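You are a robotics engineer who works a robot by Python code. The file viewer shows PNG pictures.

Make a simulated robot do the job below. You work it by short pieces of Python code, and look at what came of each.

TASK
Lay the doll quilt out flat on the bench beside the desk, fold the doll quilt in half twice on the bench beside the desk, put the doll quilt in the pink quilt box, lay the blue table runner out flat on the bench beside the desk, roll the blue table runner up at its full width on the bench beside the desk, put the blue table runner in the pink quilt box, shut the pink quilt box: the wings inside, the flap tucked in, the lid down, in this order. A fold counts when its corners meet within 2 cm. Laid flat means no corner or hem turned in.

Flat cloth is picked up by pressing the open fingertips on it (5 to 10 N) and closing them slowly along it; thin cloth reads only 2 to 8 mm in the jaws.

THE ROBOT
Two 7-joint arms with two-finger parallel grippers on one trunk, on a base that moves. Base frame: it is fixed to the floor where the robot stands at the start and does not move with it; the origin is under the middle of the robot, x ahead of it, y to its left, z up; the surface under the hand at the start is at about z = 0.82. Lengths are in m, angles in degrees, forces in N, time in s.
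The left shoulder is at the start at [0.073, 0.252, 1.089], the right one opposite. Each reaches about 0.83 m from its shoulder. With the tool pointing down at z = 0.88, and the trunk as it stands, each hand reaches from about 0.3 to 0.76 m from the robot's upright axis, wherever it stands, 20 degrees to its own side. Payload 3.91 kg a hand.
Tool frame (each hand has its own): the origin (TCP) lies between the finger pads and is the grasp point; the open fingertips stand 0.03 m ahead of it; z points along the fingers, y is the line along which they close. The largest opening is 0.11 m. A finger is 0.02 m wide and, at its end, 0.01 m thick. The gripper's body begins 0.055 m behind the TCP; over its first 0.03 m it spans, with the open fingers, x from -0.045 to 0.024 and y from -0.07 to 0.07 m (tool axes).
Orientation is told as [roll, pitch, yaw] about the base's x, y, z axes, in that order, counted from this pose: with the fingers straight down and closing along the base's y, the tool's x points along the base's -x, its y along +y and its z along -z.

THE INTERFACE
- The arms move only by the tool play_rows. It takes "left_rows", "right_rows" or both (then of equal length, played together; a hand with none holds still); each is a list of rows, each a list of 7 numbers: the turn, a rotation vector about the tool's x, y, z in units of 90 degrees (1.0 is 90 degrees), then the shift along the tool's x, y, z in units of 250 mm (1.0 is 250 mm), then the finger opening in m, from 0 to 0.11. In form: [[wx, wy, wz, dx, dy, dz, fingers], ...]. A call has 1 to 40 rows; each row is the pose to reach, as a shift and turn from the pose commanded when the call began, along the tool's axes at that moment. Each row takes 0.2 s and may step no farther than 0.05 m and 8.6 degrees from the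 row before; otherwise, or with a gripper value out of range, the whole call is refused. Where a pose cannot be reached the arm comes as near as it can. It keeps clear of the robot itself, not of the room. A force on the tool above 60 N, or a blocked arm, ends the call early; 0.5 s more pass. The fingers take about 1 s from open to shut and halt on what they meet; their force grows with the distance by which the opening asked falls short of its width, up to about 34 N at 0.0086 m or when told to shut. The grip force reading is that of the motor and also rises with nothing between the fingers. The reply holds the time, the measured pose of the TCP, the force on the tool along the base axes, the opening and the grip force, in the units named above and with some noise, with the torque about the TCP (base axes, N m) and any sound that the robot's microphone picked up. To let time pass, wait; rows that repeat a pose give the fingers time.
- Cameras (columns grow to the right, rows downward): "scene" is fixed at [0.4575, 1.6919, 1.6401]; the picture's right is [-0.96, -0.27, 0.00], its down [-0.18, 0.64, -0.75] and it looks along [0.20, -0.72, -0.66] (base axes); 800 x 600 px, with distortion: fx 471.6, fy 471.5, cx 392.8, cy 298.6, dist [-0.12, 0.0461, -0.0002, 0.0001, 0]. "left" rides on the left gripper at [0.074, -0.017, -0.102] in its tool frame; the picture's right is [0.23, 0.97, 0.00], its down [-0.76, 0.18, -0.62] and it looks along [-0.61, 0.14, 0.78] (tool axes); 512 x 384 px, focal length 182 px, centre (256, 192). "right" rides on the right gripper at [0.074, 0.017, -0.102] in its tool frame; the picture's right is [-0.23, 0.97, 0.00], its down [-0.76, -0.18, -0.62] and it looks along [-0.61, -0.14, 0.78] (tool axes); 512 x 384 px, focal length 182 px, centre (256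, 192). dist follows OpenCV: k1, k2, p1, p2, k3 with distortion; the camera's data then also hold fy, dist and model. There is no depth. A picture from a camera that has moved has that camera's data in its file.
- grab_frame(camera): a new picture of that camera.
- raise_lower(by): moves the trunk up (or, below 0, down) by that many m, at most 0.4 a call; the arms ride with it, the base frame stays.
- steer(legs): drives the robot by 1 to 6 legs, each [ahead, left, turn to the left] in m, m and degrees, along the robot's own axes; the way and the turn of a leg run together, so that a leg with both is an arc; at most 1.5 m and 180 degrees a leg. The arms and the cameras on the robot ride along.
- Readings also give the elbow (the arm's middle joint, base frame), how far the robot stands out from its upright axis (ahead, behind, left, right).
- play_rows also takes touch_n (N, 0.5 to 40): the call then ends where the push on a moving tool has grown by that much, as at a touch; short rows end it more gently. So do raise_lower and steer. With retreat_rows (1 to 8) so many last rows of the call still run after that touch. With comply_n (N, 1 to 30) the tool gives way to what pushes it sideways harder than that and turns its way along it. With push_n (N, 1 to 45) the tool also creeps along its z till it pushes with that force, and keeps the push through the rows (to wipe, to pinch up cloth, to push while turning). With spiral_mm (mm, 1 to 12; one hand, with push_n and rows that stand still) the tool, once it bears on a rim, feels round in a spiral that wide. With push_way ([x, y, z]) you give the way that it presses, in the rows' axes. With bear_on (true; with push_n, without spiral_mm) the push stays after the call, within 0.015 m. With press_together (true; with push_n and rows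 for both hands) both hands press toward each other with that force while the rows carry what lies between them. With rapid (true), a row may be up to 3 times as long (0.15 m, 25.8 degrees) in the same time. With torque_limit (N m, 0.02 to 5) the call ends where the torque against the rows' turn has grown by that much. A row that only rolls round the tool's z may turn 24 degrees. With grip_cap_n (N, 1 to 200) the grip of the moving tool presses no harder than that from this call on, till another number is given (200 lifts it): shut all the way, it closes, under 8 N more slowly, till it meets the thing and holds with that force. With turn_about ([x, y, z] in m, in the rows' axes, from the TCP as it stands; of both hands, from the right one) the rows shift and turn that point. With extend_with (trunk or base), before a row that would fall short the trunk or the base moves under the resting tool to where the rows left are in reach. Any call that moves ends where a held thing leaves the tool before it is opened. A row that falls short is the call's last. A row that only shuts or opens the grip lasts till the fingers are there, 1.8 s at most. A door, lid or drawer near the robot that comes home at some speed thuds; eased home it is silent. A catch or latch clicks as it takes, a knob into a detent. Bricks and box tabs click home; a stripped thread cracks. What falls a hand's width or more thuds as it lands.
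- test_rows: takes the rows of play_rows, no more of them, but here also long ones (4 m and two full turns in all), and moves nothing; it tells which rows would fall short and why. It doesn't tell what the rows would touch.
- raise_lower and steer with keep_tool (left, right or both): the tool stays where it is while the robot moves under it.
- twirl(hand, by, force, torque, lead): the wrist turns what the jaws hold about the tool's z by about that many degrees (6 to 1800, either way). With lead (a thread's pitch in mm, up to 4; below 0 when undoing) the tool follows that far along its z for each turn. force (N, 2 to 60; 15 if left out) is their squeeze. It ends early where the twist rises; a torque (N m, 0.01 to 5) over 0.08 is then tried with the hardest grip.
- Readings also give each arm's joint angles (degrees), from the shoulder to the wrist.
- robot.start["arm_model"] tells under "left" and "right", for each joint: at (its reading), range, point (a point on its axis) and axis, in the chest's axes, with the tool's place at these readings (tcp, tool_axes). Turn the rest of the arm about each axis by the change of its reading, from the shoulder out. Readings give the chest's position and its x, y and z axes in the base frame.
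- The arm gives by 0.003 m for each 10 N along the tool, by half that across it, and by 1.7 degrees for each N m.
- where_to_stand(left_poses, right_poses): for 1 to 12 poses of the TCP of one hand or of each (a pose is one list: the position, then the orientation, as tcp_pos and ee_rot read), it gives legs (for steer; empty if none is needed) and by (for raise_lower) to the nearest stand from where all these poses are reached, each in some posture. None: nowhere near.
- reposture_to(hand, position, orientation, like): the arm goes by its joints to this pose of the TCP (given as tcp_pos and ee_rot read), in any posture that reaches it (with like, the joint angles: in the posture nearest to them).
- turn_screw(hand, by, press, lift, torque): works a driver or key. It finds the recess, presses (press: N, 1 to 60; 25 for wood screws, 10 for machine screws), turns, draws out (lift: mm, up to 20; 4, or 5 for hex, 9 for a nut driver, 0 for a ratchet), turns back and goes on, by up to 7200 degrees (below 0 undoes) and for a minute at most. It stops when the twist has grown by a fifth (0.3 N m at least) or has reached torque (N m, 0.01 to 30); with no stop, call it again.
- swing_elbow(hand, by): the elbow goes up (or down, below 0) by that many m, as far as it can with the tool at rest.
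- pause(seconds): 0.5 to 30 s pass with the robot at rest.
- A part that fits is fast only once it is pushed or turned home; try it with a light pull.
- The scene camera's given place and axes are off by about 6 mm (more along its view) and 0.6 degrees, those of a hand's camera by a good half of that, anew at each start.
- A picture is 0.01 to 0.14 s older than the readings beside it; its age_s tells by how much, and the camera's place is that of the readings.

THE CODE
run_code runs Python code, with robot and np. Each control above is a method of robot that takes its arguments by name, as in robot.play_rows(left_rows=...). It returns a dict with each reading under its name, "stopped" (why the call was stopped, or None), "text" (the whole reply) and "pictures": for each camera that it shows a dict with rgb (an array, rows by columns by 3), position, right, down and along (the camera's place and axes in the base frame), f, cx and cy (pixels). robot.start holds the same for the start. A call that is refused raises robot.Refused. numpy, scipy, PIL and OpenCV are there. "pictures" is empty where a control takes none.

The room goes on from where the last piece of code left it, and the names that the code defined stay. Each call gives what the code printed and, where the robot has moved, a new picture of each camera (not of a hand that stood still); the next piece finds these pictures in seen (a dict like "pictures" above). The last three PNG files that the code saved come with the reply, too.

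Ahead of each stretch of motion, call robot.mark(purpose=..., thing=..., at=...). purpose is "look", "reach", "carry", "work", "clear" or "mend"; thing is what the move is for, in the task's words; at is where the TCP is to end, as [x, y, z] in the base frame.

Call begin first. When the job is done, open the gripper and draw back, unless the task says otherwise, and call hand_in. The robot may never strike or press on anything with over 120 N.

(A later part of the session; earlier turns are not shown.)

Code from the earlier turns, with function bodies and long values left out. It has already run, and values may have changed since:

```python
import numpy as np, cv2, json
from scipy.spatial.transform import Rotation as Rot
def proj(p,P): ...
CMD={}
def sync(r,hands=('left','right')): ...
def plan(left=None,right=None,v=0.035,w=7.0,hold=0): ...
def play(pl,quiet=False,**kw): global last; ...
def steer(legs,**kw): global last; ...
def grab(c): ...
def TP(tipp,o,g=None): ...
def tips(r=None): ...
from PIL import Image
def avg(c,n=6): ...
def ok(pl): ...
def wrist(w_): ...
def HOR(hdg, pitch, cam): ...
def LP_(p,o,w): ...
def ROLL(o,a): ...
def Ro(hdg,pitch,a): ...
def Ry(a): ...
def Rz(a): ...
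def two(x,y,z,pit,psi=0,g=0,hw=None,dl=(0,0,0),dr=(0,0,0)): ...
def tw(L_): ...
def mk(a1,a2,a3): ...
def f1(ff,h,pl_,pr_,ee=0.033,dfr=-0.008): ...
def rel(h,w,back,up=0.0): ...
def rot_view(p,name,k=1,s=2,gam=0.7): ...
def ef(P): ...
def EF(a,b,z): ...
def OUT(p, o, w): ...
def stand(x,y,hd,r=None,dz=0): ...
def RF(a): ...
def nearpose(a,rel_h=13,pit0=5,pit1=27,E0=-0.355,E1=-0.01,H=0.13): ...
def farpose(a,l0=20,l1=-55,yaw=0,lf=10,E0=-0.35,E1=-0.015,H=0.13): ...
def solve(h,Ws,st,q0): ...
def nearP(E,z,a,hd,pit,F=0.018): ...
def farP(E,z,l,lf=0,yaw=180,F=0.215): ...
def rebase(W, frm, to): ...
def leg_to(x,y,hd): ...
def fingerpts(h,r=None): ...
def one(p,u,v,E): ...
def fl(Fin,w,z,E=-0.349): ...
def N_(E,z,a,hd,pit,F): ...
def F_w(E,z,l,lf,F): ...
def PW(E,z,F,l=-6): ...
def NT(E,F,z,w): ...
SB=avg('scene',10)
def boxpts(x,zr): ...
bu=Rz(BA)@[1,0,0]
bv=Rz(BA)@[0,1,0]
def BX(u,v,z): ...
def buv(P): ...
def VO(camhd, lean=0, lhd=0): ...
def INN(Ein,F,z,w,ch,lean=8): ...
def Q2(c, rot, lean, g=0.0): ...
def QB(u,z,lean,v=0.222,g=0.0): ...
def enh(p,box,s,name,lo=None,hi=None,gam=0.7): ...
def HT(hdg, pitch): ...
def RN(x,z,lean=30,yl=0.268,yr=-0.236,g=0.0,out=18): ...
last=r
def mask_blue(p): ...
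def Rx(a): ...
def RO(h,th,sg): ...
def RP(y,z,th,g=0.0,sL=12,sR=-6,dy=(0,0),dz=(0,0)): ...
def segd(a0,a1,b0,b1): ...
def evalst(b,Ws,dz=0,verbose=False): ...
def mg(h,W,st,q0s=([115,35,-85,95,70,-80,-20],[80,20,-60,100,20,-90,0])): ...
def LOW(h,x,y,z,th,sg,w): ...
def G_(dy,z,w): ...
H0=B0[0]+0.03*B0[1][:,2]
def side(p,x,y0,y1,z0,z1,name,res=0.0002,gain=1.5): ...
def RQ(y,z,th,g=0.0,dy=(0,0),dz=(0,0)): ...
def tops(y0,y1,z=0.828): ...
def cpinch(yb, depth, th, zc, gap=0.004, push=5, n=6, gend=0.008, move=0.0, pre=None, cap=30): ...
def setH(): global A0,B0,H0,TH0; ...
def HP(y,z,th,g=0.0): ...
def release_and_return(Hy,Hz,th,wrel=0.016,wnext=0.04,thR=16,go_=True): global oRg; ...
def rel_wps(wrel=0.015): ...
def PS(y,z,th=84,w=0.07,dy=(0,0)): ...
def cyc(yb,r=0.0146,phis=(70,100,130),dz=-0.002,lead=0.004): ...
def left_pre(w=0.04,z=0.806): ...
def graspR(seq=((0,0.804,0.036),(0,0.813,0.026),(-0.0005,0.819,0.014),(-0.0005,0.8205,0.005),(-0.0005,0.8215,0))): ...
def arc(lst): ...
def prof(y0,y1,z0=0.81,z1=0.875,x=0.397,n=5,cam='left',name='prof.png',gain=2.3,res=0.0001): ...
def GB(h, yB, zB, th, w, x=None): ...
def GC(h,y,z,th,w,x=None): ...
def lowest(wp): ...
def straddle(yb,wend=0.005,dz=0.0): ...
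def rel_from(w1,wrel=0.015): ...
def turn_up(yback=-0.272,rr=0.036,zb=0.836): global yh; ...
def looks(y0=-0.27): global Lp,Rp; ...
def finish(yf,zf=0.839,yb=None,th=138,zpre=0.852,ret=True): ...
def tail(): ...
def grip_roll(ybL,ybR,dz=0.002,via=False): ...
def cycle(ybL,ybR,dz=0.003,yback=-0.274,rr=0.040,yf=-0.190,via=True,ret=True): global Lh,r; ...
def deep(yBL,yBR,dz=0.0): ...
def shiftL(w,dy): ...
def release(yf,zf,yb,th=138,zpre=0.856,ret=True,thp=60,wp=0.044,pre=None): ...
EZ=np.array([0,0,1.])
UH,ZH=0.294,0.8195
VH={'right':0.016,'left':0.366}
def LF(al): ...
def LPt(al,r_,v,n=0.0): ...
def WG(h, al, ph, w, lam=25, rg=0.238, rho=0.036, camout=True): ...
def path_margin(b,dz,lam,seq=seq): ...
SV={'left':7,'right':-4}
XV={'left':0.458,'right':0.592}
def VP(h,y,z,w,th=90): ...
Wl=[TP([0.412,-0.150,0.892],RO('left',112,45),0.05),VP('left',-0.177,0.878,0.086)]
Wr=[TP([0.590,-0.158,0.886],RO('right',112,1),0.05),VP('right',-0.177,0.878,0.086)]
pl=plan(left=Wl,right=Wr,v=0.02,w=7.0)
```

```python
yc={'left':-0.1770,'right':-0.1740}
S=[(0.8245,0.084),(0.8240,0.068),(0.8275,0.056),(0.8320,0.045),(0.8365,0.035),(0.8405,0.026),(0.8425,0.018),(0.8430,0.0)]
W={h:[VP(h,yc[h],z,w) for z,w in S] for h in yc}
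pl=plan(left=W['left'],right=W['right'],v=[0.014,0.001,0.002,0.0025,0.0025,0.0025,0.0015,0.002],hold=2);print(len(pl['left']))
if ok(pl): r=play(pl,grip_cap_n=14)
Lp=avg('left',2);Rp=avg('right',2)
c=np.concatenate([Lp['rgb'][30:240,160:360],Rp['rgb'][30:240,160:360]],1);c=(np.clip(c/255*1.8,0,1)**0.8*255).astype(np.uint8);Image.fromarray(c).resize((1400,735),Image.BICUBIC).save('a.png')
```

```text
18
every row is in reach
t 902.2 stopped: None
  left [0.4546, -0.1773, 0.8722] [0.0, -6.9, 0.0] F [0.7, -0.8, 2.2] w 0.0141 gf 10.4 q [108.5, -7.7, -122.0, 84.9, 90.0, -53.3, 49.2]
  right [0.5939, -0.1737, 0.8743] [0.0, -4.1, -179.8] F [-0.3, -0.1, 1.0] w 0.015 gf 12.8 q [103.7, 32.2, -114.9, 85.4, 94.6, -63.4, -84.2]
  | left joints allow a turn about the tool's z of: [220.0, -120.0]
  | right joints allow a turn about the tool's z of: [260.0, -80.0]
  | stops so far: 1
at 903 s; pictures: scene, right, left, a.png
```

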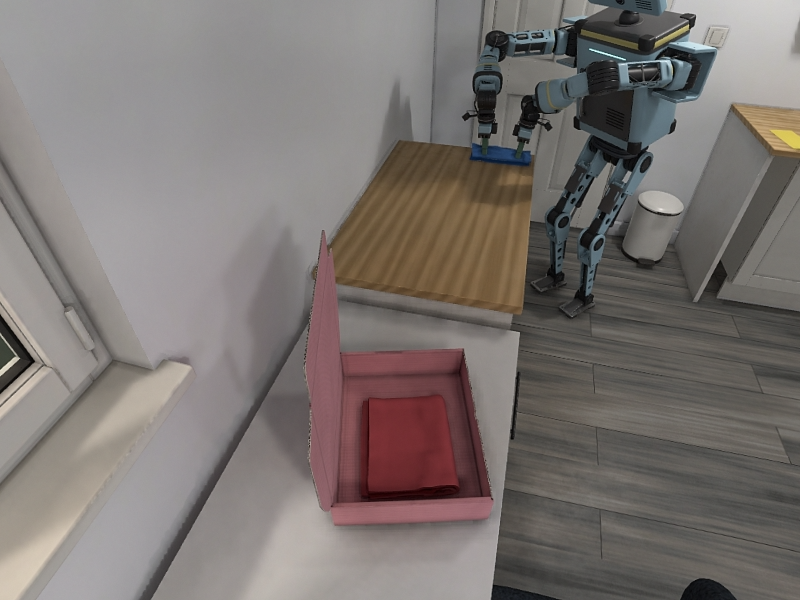

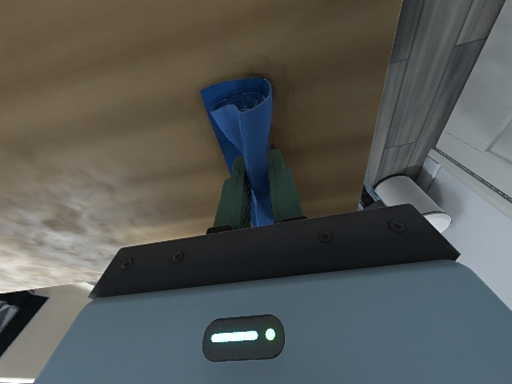

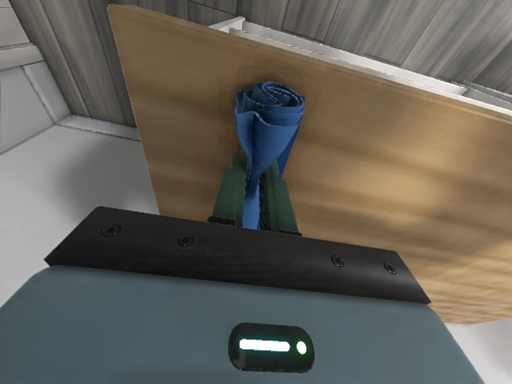

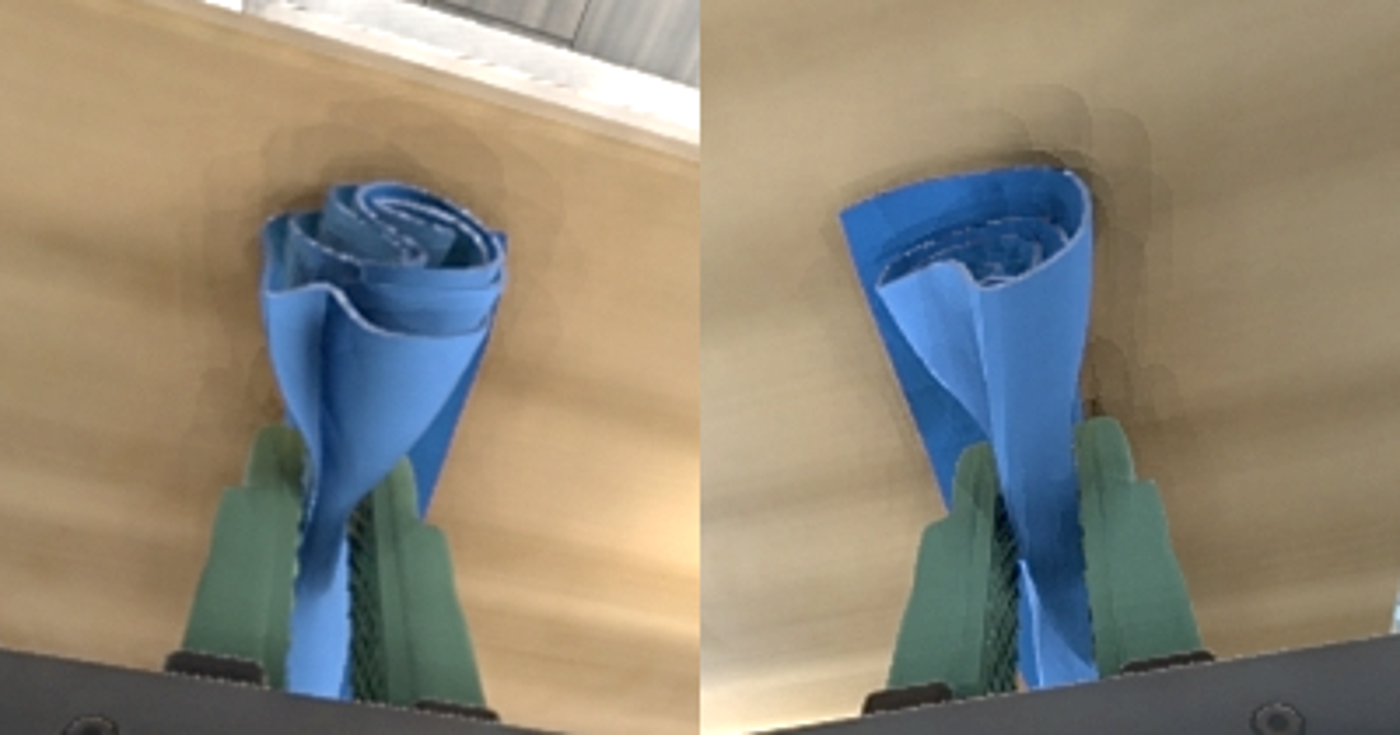

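```python
BS=BX(-0.39,0.191,0);BS=(float(BS[0]),float(BS[1]),17.7);print(BS)
A0,B0=CMD['left'],CMD['right'];C0=(A0[0]+0.03*A0[1][:,2]+B0[0]+0.03*B0[1][:,2])/2;print(C0)
def RW(c,yaw,th=90,g=0.0):
    # both hands with the middle of their tips at c; the roll's front points along heading 90+yaw; th as before
    Q=Rz(yaw)@Rx(-(th-90));return tuple((np.array(c)+Q@(w[0]-C0),Q@w[1],g) for w in(A0,B0))
b=last['robot x, y, heading'];hd=np.radians(b[2]);cc=np.array([b[0]+0.47*np.cos(hd),b[1]+0.47*np.sin(hd),0.955])
W=[RW(C0+[0,0.004,0.03],0),RW(C0+[-0.01,0.02,0.085],-5),RW(cc,b[2]-90)]
robot.mark(purpose='carry',thing='blue table runner',at=[float(x) for x in RW(BX(0.15,0.216,0.80),-72.3)[1][0]])
pl=plan(left=[w[0] for w in W],right=[w[1] for w in W],v=[0.01,0.018,0.02],w=5.0);print(len(pl['left']))
if ok(pl): r=play(pl)
print(r['stands out'],leg_to(*BS))
Sp=avg('scene',3);Image.fromarray(Sp['rgb'][60:220,460:640]).resize((1080,960),Image.BICUBIC).save('a.png')
```

```text
(0.07792495510616124, 0.963610382835324, 17.7)
[ 0.525  -0.1755  0.843 ]
17
every row is in reach
t 906.7 stopped: None
  left [0.3859, -0.0149, 0.982] [-0.5, -7.3, -45.7] F [2.0, -0.6, -0.3] w 0.0097 gf 12.6 q [117.5, 22.6, -114.0, 97.2, 101.8, -62.8, -20.6]
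  right [0.4846, -0.1148, 0.9853] [0.0, -4.0, 134.6] F [-1.9, 1.1, -0.6] w 0.0147 gf 11.4 q [116.1, 22.5, -111.5, 96.5, 99.2, -67.9, -19.7]
  | left joints allow a turn about the tool's z of: [150.0, -210.0]
  | right joints allow a turn about the tool's z of: [210.0, -150.0]
  | stops so far: 1
[0.527, 0.28, 0.428, 0.425] [0.6855217960520303, 1.185289583741488, -26.500000000000004]
at 908 s; pictures: scene, right, left, a.png
```

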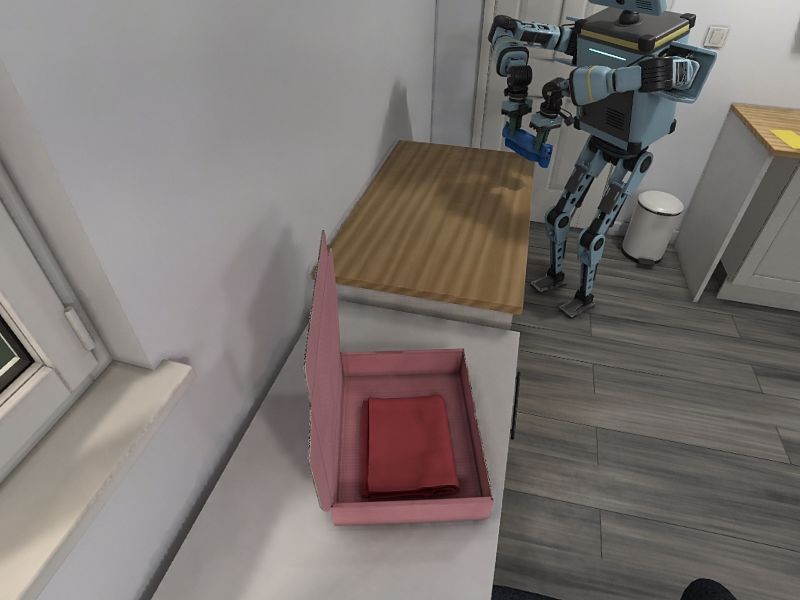

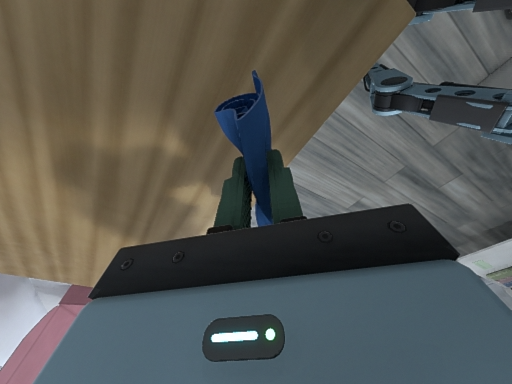

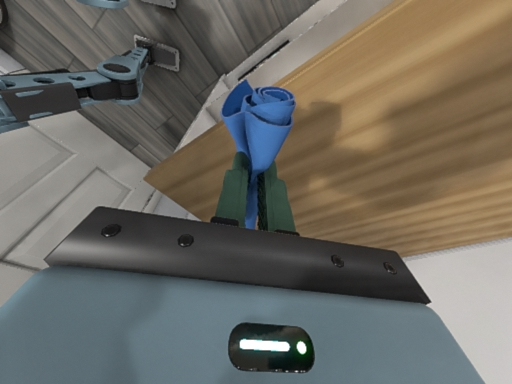

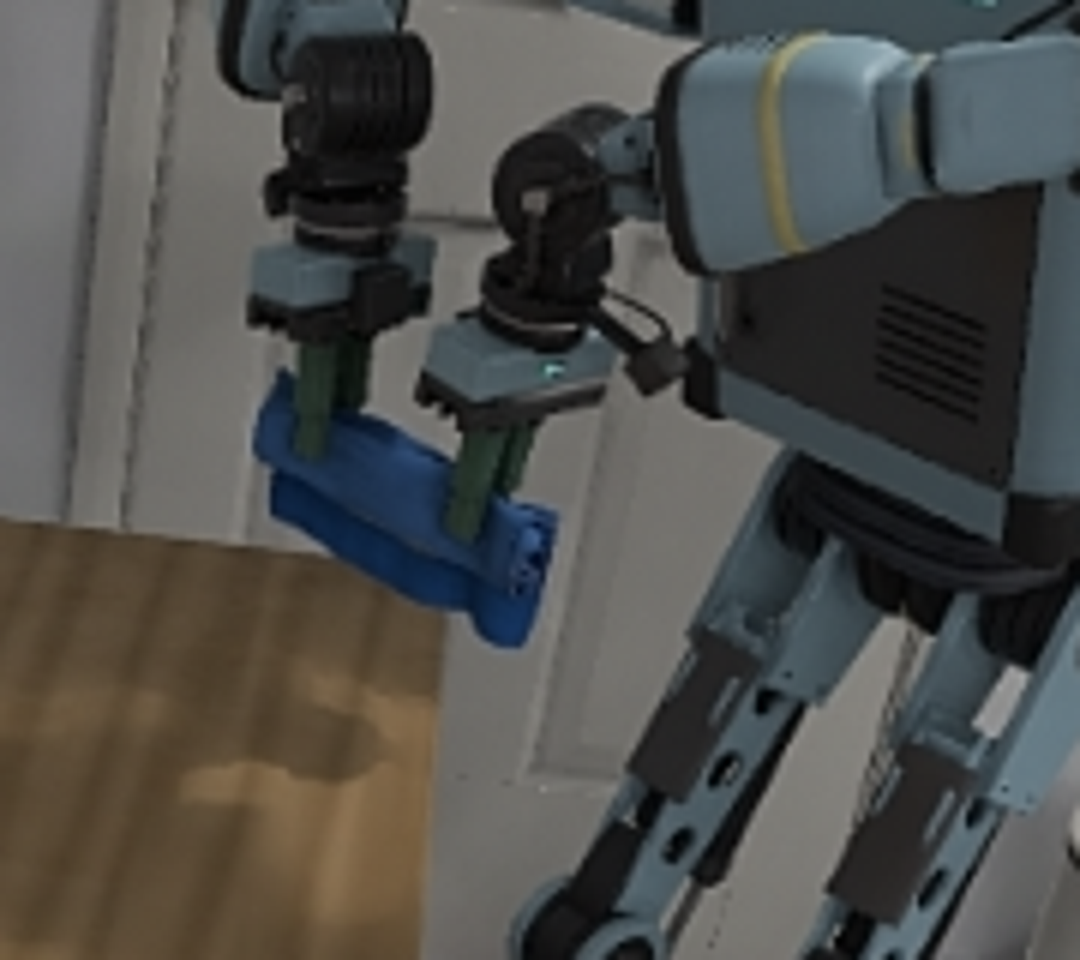

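```python
r=steer([leg_to(*BS)])
print(tips(),buv(tips()['left']),buv(tips()['right']))
```

```text
t 917.9 stopped: None
  left [0.5085, 1.1619, 0.9839] [-0.2, -6.9, -72.1] F [0.3, -2.4, -0.5] w 0.009 gf 12.5 q [117.7, 22.4, -114.1, 97.3, 101.6, -63.1, -20.1]
  right [0.5538, 1.0277, 0.985] [0.0, -4.2, 108.1] F [-1.1, 2.3, -0.7] w 0.0093 gf 12.0 q [116.0, 22.6, -111.4, 96.6, 99.1, -67.8, -19.8]
  | stops so far: 1
[0.0822, 0.9545, 17.8] [0.528, 0.28, 0.426, 0.426]
{'left': array([0.5095, 1.1584, 0.9541]), 'right': array([0.5531, 1.0298, 0.9551])} [0.0803 0.2456 0.9541] [0.0828 0.1098 0.9551]
at 918 s; pictures: scene, right, left
```

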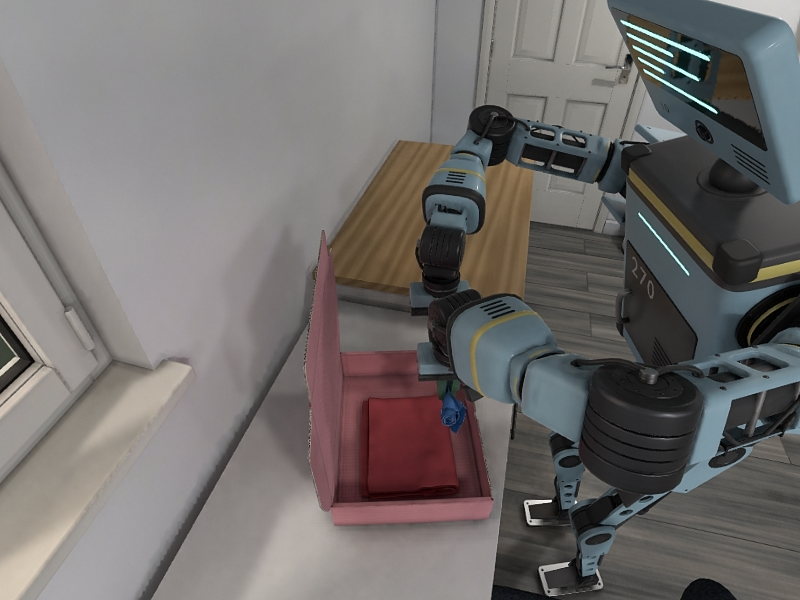

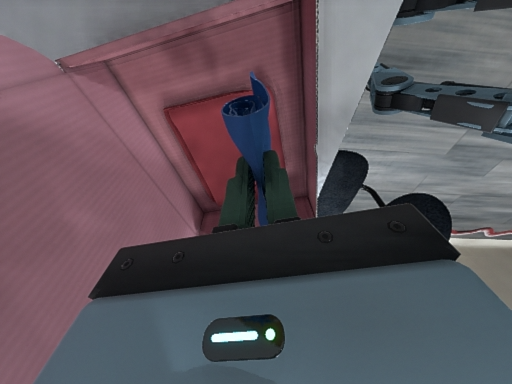

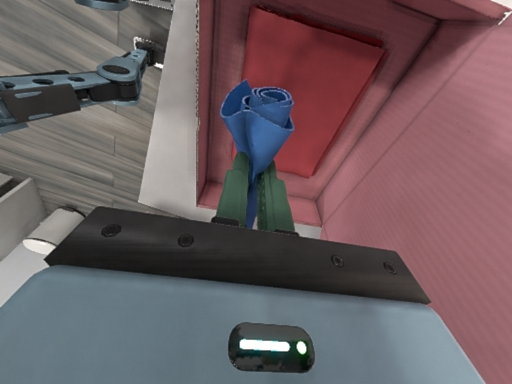

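```python
Lp=avg('left',4);Rp=avg('right',4);Sp=avg('scene',4)
def overlay(p,lines,name,scale=2,gain=1.3,box=None):
    a=(np.clip(p['rgb']/255*gain,0,1)**0.85*255).astype(np.uint8);a=cv2.resize(a,None,fx=scale,fy=scale,interpolation=cv2.INTER_CUBIC)
    for L in lines:
        P=np.concatenate([np.linspace(L[i],L[i+1],12) for i in range(len(L)-1)]);fr=(P-np.array(p['position']))@np.array(p['along'])>0.02
        q=(proj(p,P)+0.5)*scale
        for i in range(len(q)):
            if fr[i] and abs(q[i]).max()<5000: cv2.circle(a,(int(q[i][0]),int(q[i][1])),1,(0,255,0),-1)
    if box: a=a[box[1]*scale:box[3]*scale,box[0]*scale:box[2]*scale]
    if name: Image.fromarray(a).save(name)
    return a
RIM=[BX(0.001,0.004,0.8195),BX(0.295,0.004,0.8195),BX(0.295,0.379,0.8195),BX(0.001,0.379,0.8195),BX(0.001,0.004,0.8195)]
QT=[BX(0.05,0.095,0.766),BX(0.245,0.095,0.766),BX(0.245,0.337,0.766),BX(0.05,0.337,0.766),BX(0.05,0.095,0.766)]
def lidlines(al,ph=(0,0),fl=0):
    out=[[LPt(al,0,0.016),LPt(al,0.29,0.016),LPt(al,0.29,0.366),LPt(al,0,0.366)]];rh,nh=LF(al)
    for h,p in zip(('left','right'),ph):
        s=bv*(1 if h=='left' else -1);wd=np.cos(np.radians(p))*s+np.sin(np.radians(p))*nh
        out.append([LPt(al,0.01,VH[h]),LPt(al,0.125,VH[h])+0.068*wd,LPt(al,0.258,VH[h])+0.068*wd,LPt(al,0.258,VH[h])])
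    fd=np.cos(np.radians(fl))*rh+np.sin(np.radians(fl))*nh
    out.append([LPt(al,0.29,0.016),LPt(al,0.29,0.016)+0.068*fd,LPt(al,0.29,0.366)+0.068*fd,LPt(al,0.29,0.366)]);return out
overlay(Lp,[RIM,QT]+lidlines(90),'a.png');overlay(Rp,[RIM,QT]+lidlines(90),'b.png');overlay(Sp,[RIM,QT]+lidlines(90),'c.png',scale=3,box=(270,210,540,540));
```

```text
at 919 s; pictures: a.png, b.png, c.png
```

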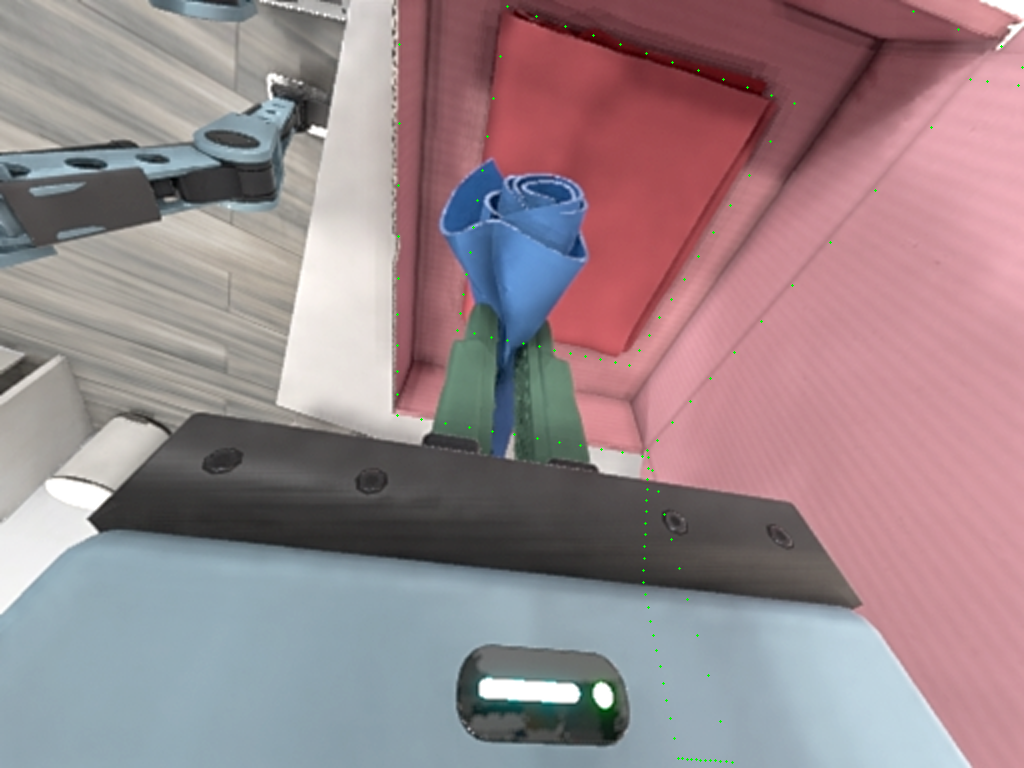

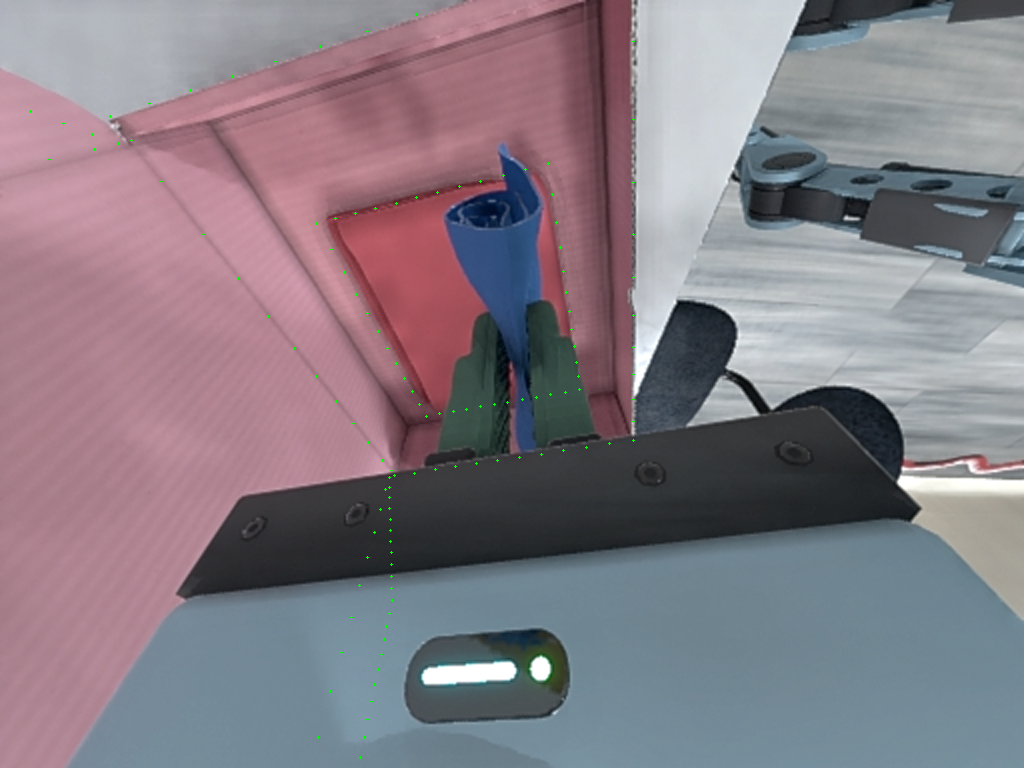

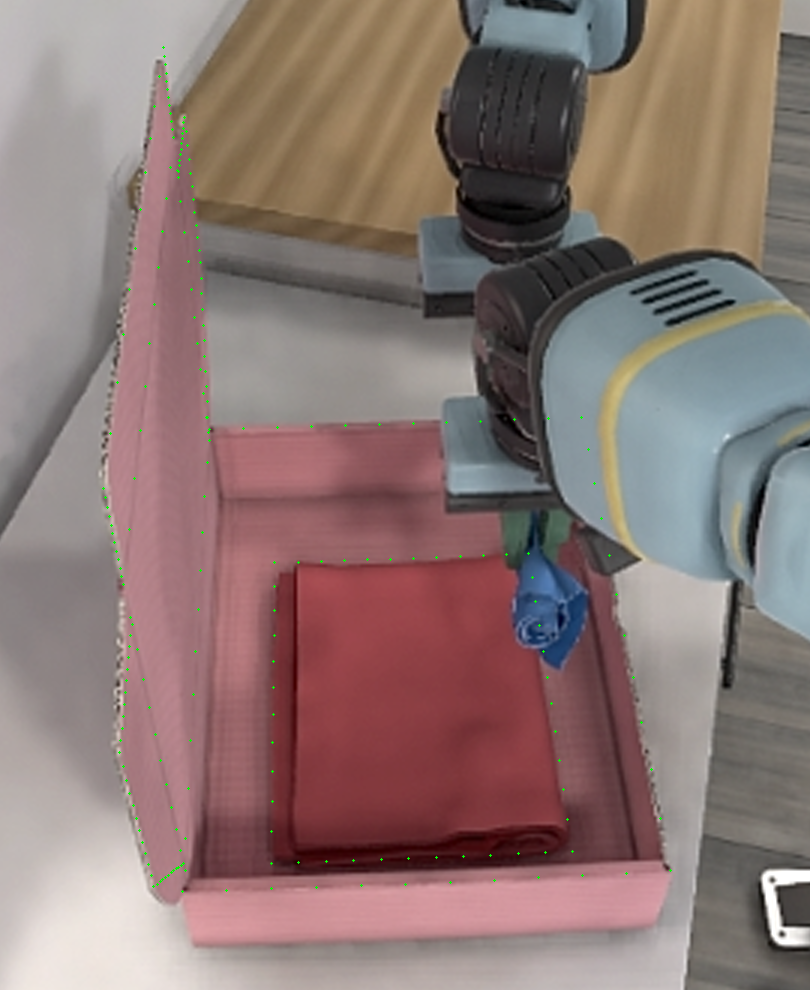

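```python
sync(last)
A0,B0=CMD['left'],CMD['right'];C0=(A0[0]+0.03*A0[1][:,2]+B0[0]+0.03*B0[1][:,2])/2
def RB(u,v,z,th=90,g=0.0,close=0.003):
    Q=Rot.from_rotvec(bv*np.radians(th-90)).as_matrix();c=BX(u,v,z)
    return tuple((c+Q@(w[0]-C0)+s*bv*close/2,Q@w[1],g) for w,s in((A0,-1),(B0,1)))
print(RB(0.1,0.2,0.8,105)[0][1][:,2]@bu)
W=[RB(0.150,0.207,0.905),RB(0.182,0.213,0.850),RB(0.172,0.213,0.834),RB(0.150,0.213,0.818),RB(0.130,0.213,0.803,95),RB(0.128,0.213,0.794,100)]
pl=plan(left=[w[0] for w in W],right=[w[1] for w in W],v=[0.022,0.018,0.008,0.008,0.008,0.005],w=5.0);print(len(pl['left']))
if ok(pl): r=play(pl)
Lp=avg('left',2);Rp=avg('right',2);Sp=avg('scene',3)
def pair(name='a.png',g=1.6):
    c=np.concatenate([Lp['rgb'][10:240,150:370],Rp['rgb'][10:240,150:370]],1);c=(np.clip(c/255*g,0,1)**0.8*255).astype(np.uint8);Image.fromarray(c).resize((1408,736),Image.BICUBIC).save(name)
pair();overlay(Sp,[],'c.png',scale=6,box=(340,380,490,520));
```

```text
-0.25984880157544427
21
every row is in reach
t 923.2 stopped: None
  left [0.5483, 1.2091, 0.8234] [-10.2, -6.7, -70.9] F [0.2, 1.1, 0.1] w 0.0089 gf 11.5 q [95.6, 14.7, -114.0, 62.8, 106.6, -63.8, -45.9]
  right [0.592, 1.0789, 0.8241] [10.1, -4.1, 107.3] F [-0.4, 0.8, -0.1] w 0.0094 gf 11.1 q [92.9, 4.0, -110.3, 52.8, 103.3, -68.9, -43.6]
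  | left joints allow a turn about the tool's z of: [120.0, -230.0]
  | right joints allow a turn about the tool's z of: [220.0, -130.0]
  | stops so far: 1
at 923 s; pictures: scene, right, left, a.png, c.png
```

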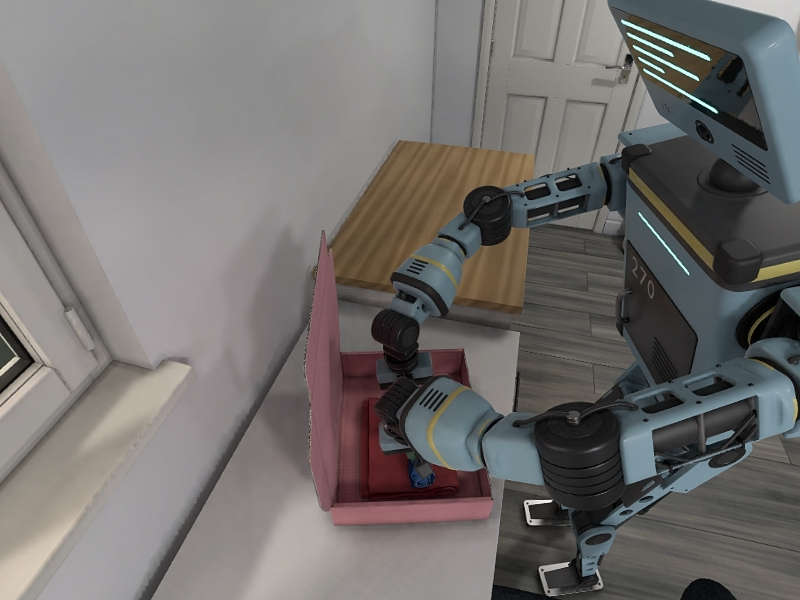

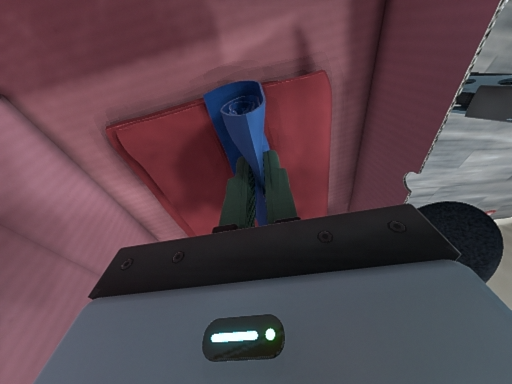

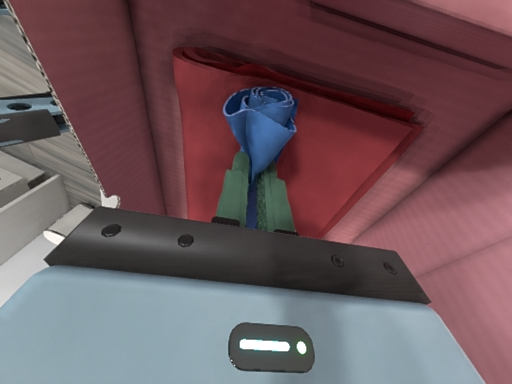

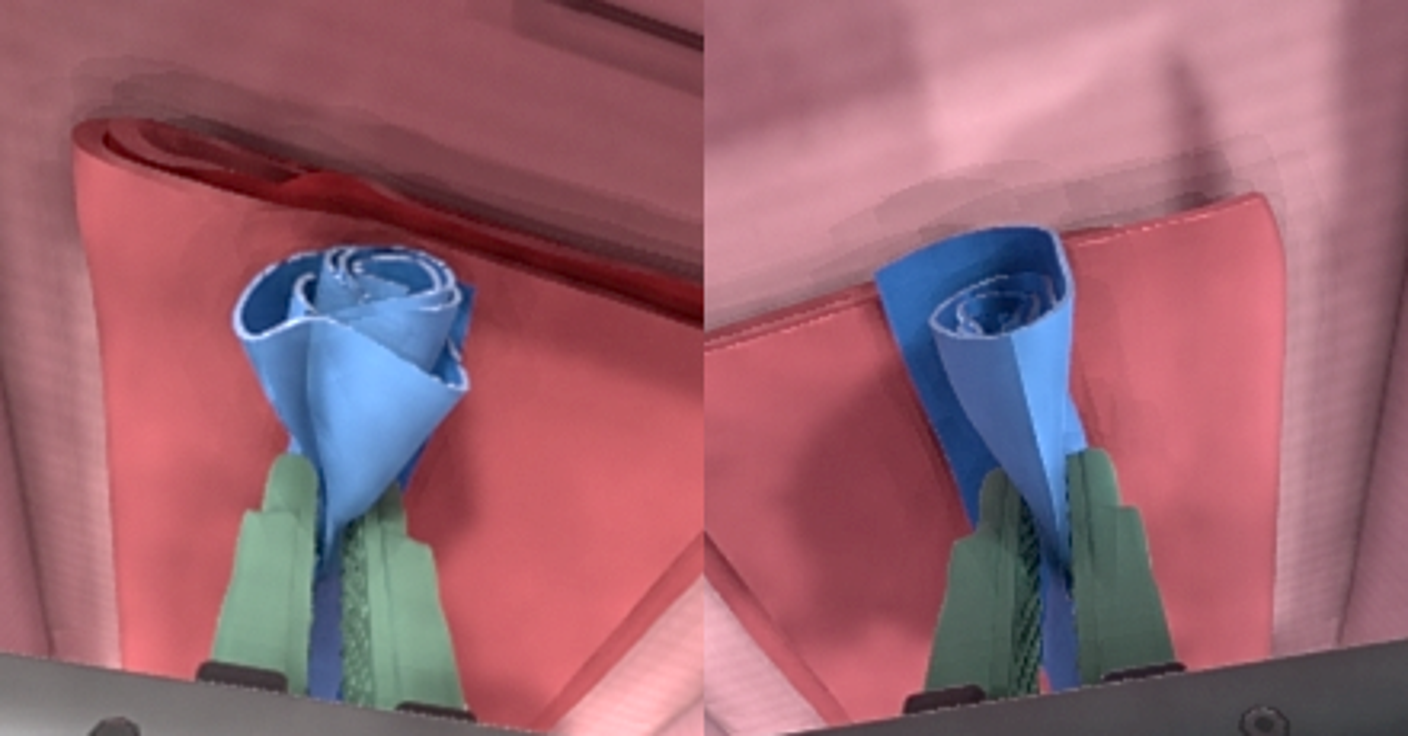

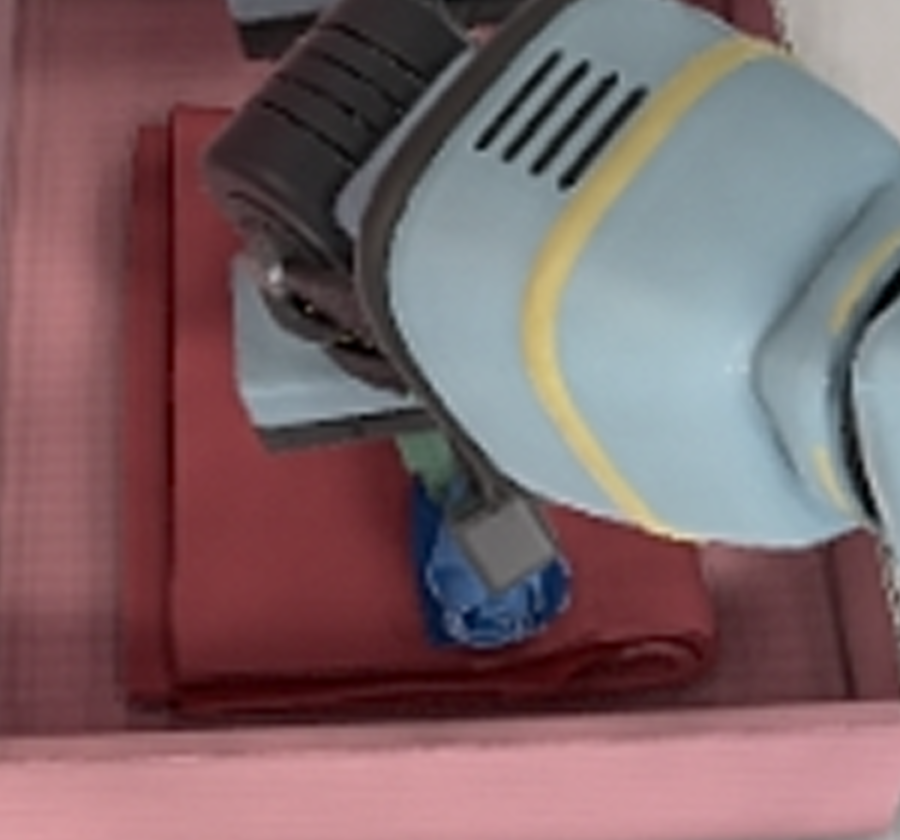

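```python
W=[RB(0.138,0.213,0.790,105),RB(0.147,0.213,0.787,108),RB(0.147,0.213,0.787,108,0.022),RB(0.146,0.213,0.789,106,0.05),RB(0.152,0.213,0.815,102,0.062),RB(0.150,0.213,0.86,92,0.062)]
pl=plan(left=[w[0] for w in W[:2]],right=[w[1] for w in W[:2]],v=0.005,w=5.0)
if ok(pl): r=play(pl,quiet=True)
robot.mark(purpose='clear',thing='blue table runner',at=[float(x) for x in W[-1][1][0]])
pl=plan(left=[w[0] for w in W[2:]],right=[w[1] for w in W[2:]],v=[0.001,0.001,0.009,0.016],w=5.0);print(len(pl['left']))
if ok(pl): r=play(pl)
Lp=avg('left',2);Rp=avg('right',2);Sp=avg('scene',3)
pair();overlay(Sp,[],'c.png',scale=6,box=(340,380,490,520));
```

```text
every row is in reach
11
every row is in reach
t 929.2 stopped: None
  left [0.5645, 1.2136, 0.887] [-2.2, -7.2, -72.0] F [-0.6, 0.3, -0.6] w 0.0621 gf 0.1 q [105.1, 18.6, -115.8, 74.0, 103.5, -60.3, -38.8]
  right [0.6054, 1.0827, 0.8914] [1.3, -4.3, 108.0] F [-0.7, 0.4, -0.8] w 0.0618 gf 0.1 q [102.6, 9.5, -111.5, 68.1, 99.1, -65.4, -33.5]
  | left joints allow a turn about the tool's z of: [130.0, -220.0]
  | right joints allow a turn about the tool's z of: [210.0, -130.0]
  | stops so far: 1
at 929 s; pictures: scene, right, left, a.png, c.png
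```

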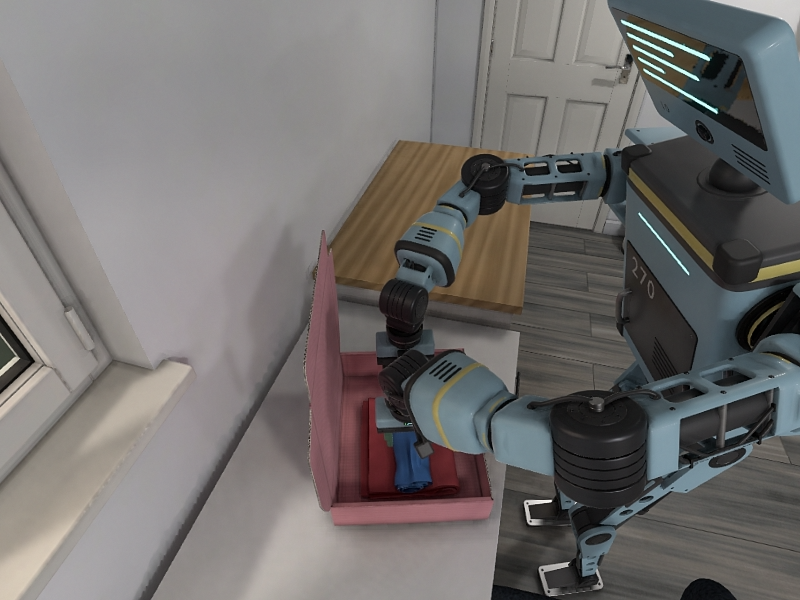

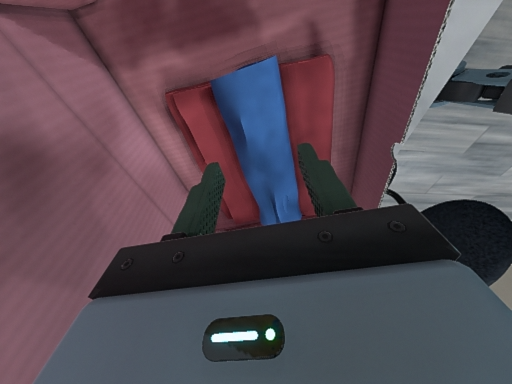

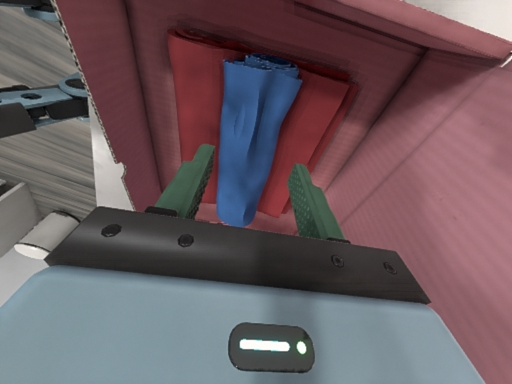

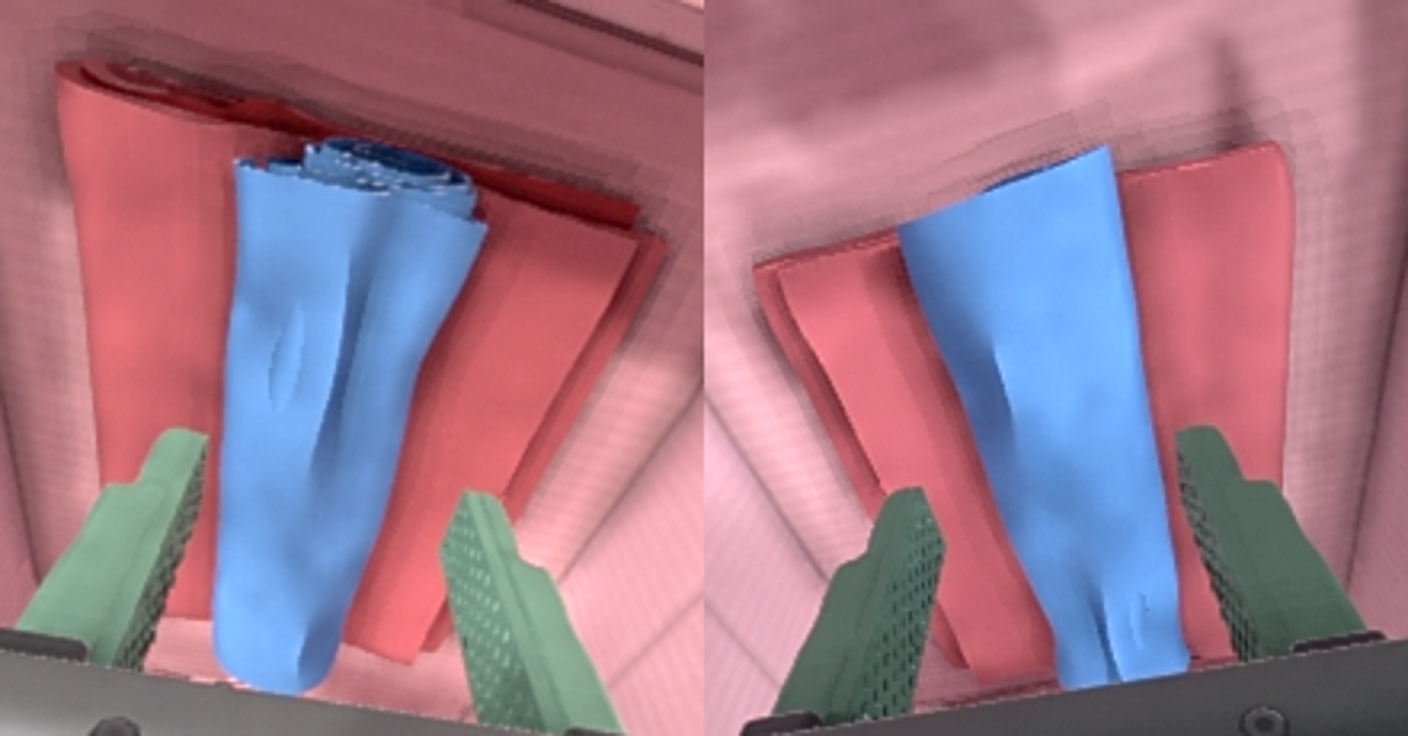

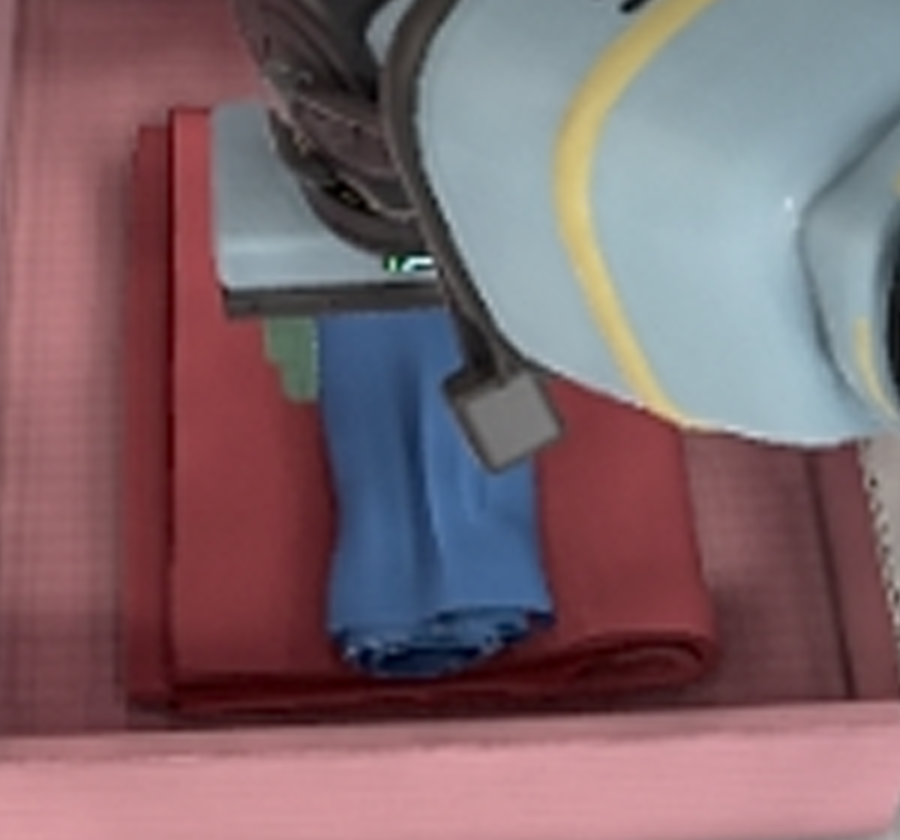

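```python
def planeview(p,O,ea,eb,a0,a1,b0,b1,res=0.0004,gain=1.5,grid=0.02,name=None):
    # picture: right = +ea, up = +eb
    A,B=np.meshgrid(np.arange(a0,a1,res),np.arange(b1,b0,-res));P=O+A.reshape(-1,1)*ea+B.reshape(-1,1)*eb
    uv_=proj(p,P).reshape(A.shape+(2,)).astype(np.float32);fr=((P-np.array(p['position']))@np.array(p['along'])>0.01).reshape(A.shape)
    a=cv2.remap(p['rgb'],uv_[...,0],uv_[...,1],cv2.INTER_CUBIC).astype(float)*fr[...,None]
    a=(np.clip(a/255*gain,0,1)**0.8*255).astype(np.uint8).copy();o=a.copy()
    xs=np.arange(np.ceil(a0/grid)*grid,a1,grid);ys=np.arange(np.ceil(b0/grid)*grid,b1,grid)
    for x in xs: c=int(round((x-a0)/res));cv2.line(o,(c,0),(c,a.shape[0]),(0,255,255),1)
    for y in ys: c=int(round((b1-y)/res));cv2.line(o,(0,c),(a.shape[1],c),(0,255,255),1)
    a=cv2.addWeighted(a,.8,o,.2,0)
    for x in xs: cv2.putText(a,'%.2f'%x,(int(round((x-a0)/res))+2,12),0,0.38,(255,255,0),1)
    for y in ys: cv2.putText(a,'%.2f'%y,(2,int(round((b1-y)/res))-2),0,0.38,(255,255,0),1)
    if name: Image.fromarray(a).save(name)
    return a
Lp=avg('left',5);Rp=avg('right',5)
a=planeview(Lp,BX(0,0,0.775),bu,bv,0.02,0.28,0.06,0.37);b=planeview(Rp,BX(0,0,0.775),bu,bv,0.02,0.28,0.06,0.37)
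Image.fromarray(np.concatenate([a,b],1)).save('a.png')
a=planeview(SB,BX(0.294,0,0),bv,EZ,-0.08,0.46,0.80,1.2,res=0.0006,name='b.png');print(SB['position'],buv(np.array(SB['position'])))
a=planeview(Lp,BX(0.294,0,0),bv,EZ,0.30,0.46,0.80,1.0,res=0.0003);b=planeview(Rp,BX(0.294,0,0),bv,EZ,-0.08,0.08,0.80,1.0,res=0.0003)
Image.fromarray(np.concatenate([b,a],1)).save('c.png')
```

```text
[0.4599 1.6832 1.6418] [0.1924 0.7607 1.6418]
at 929 s; pictures: a.png, b.png, c.png
```

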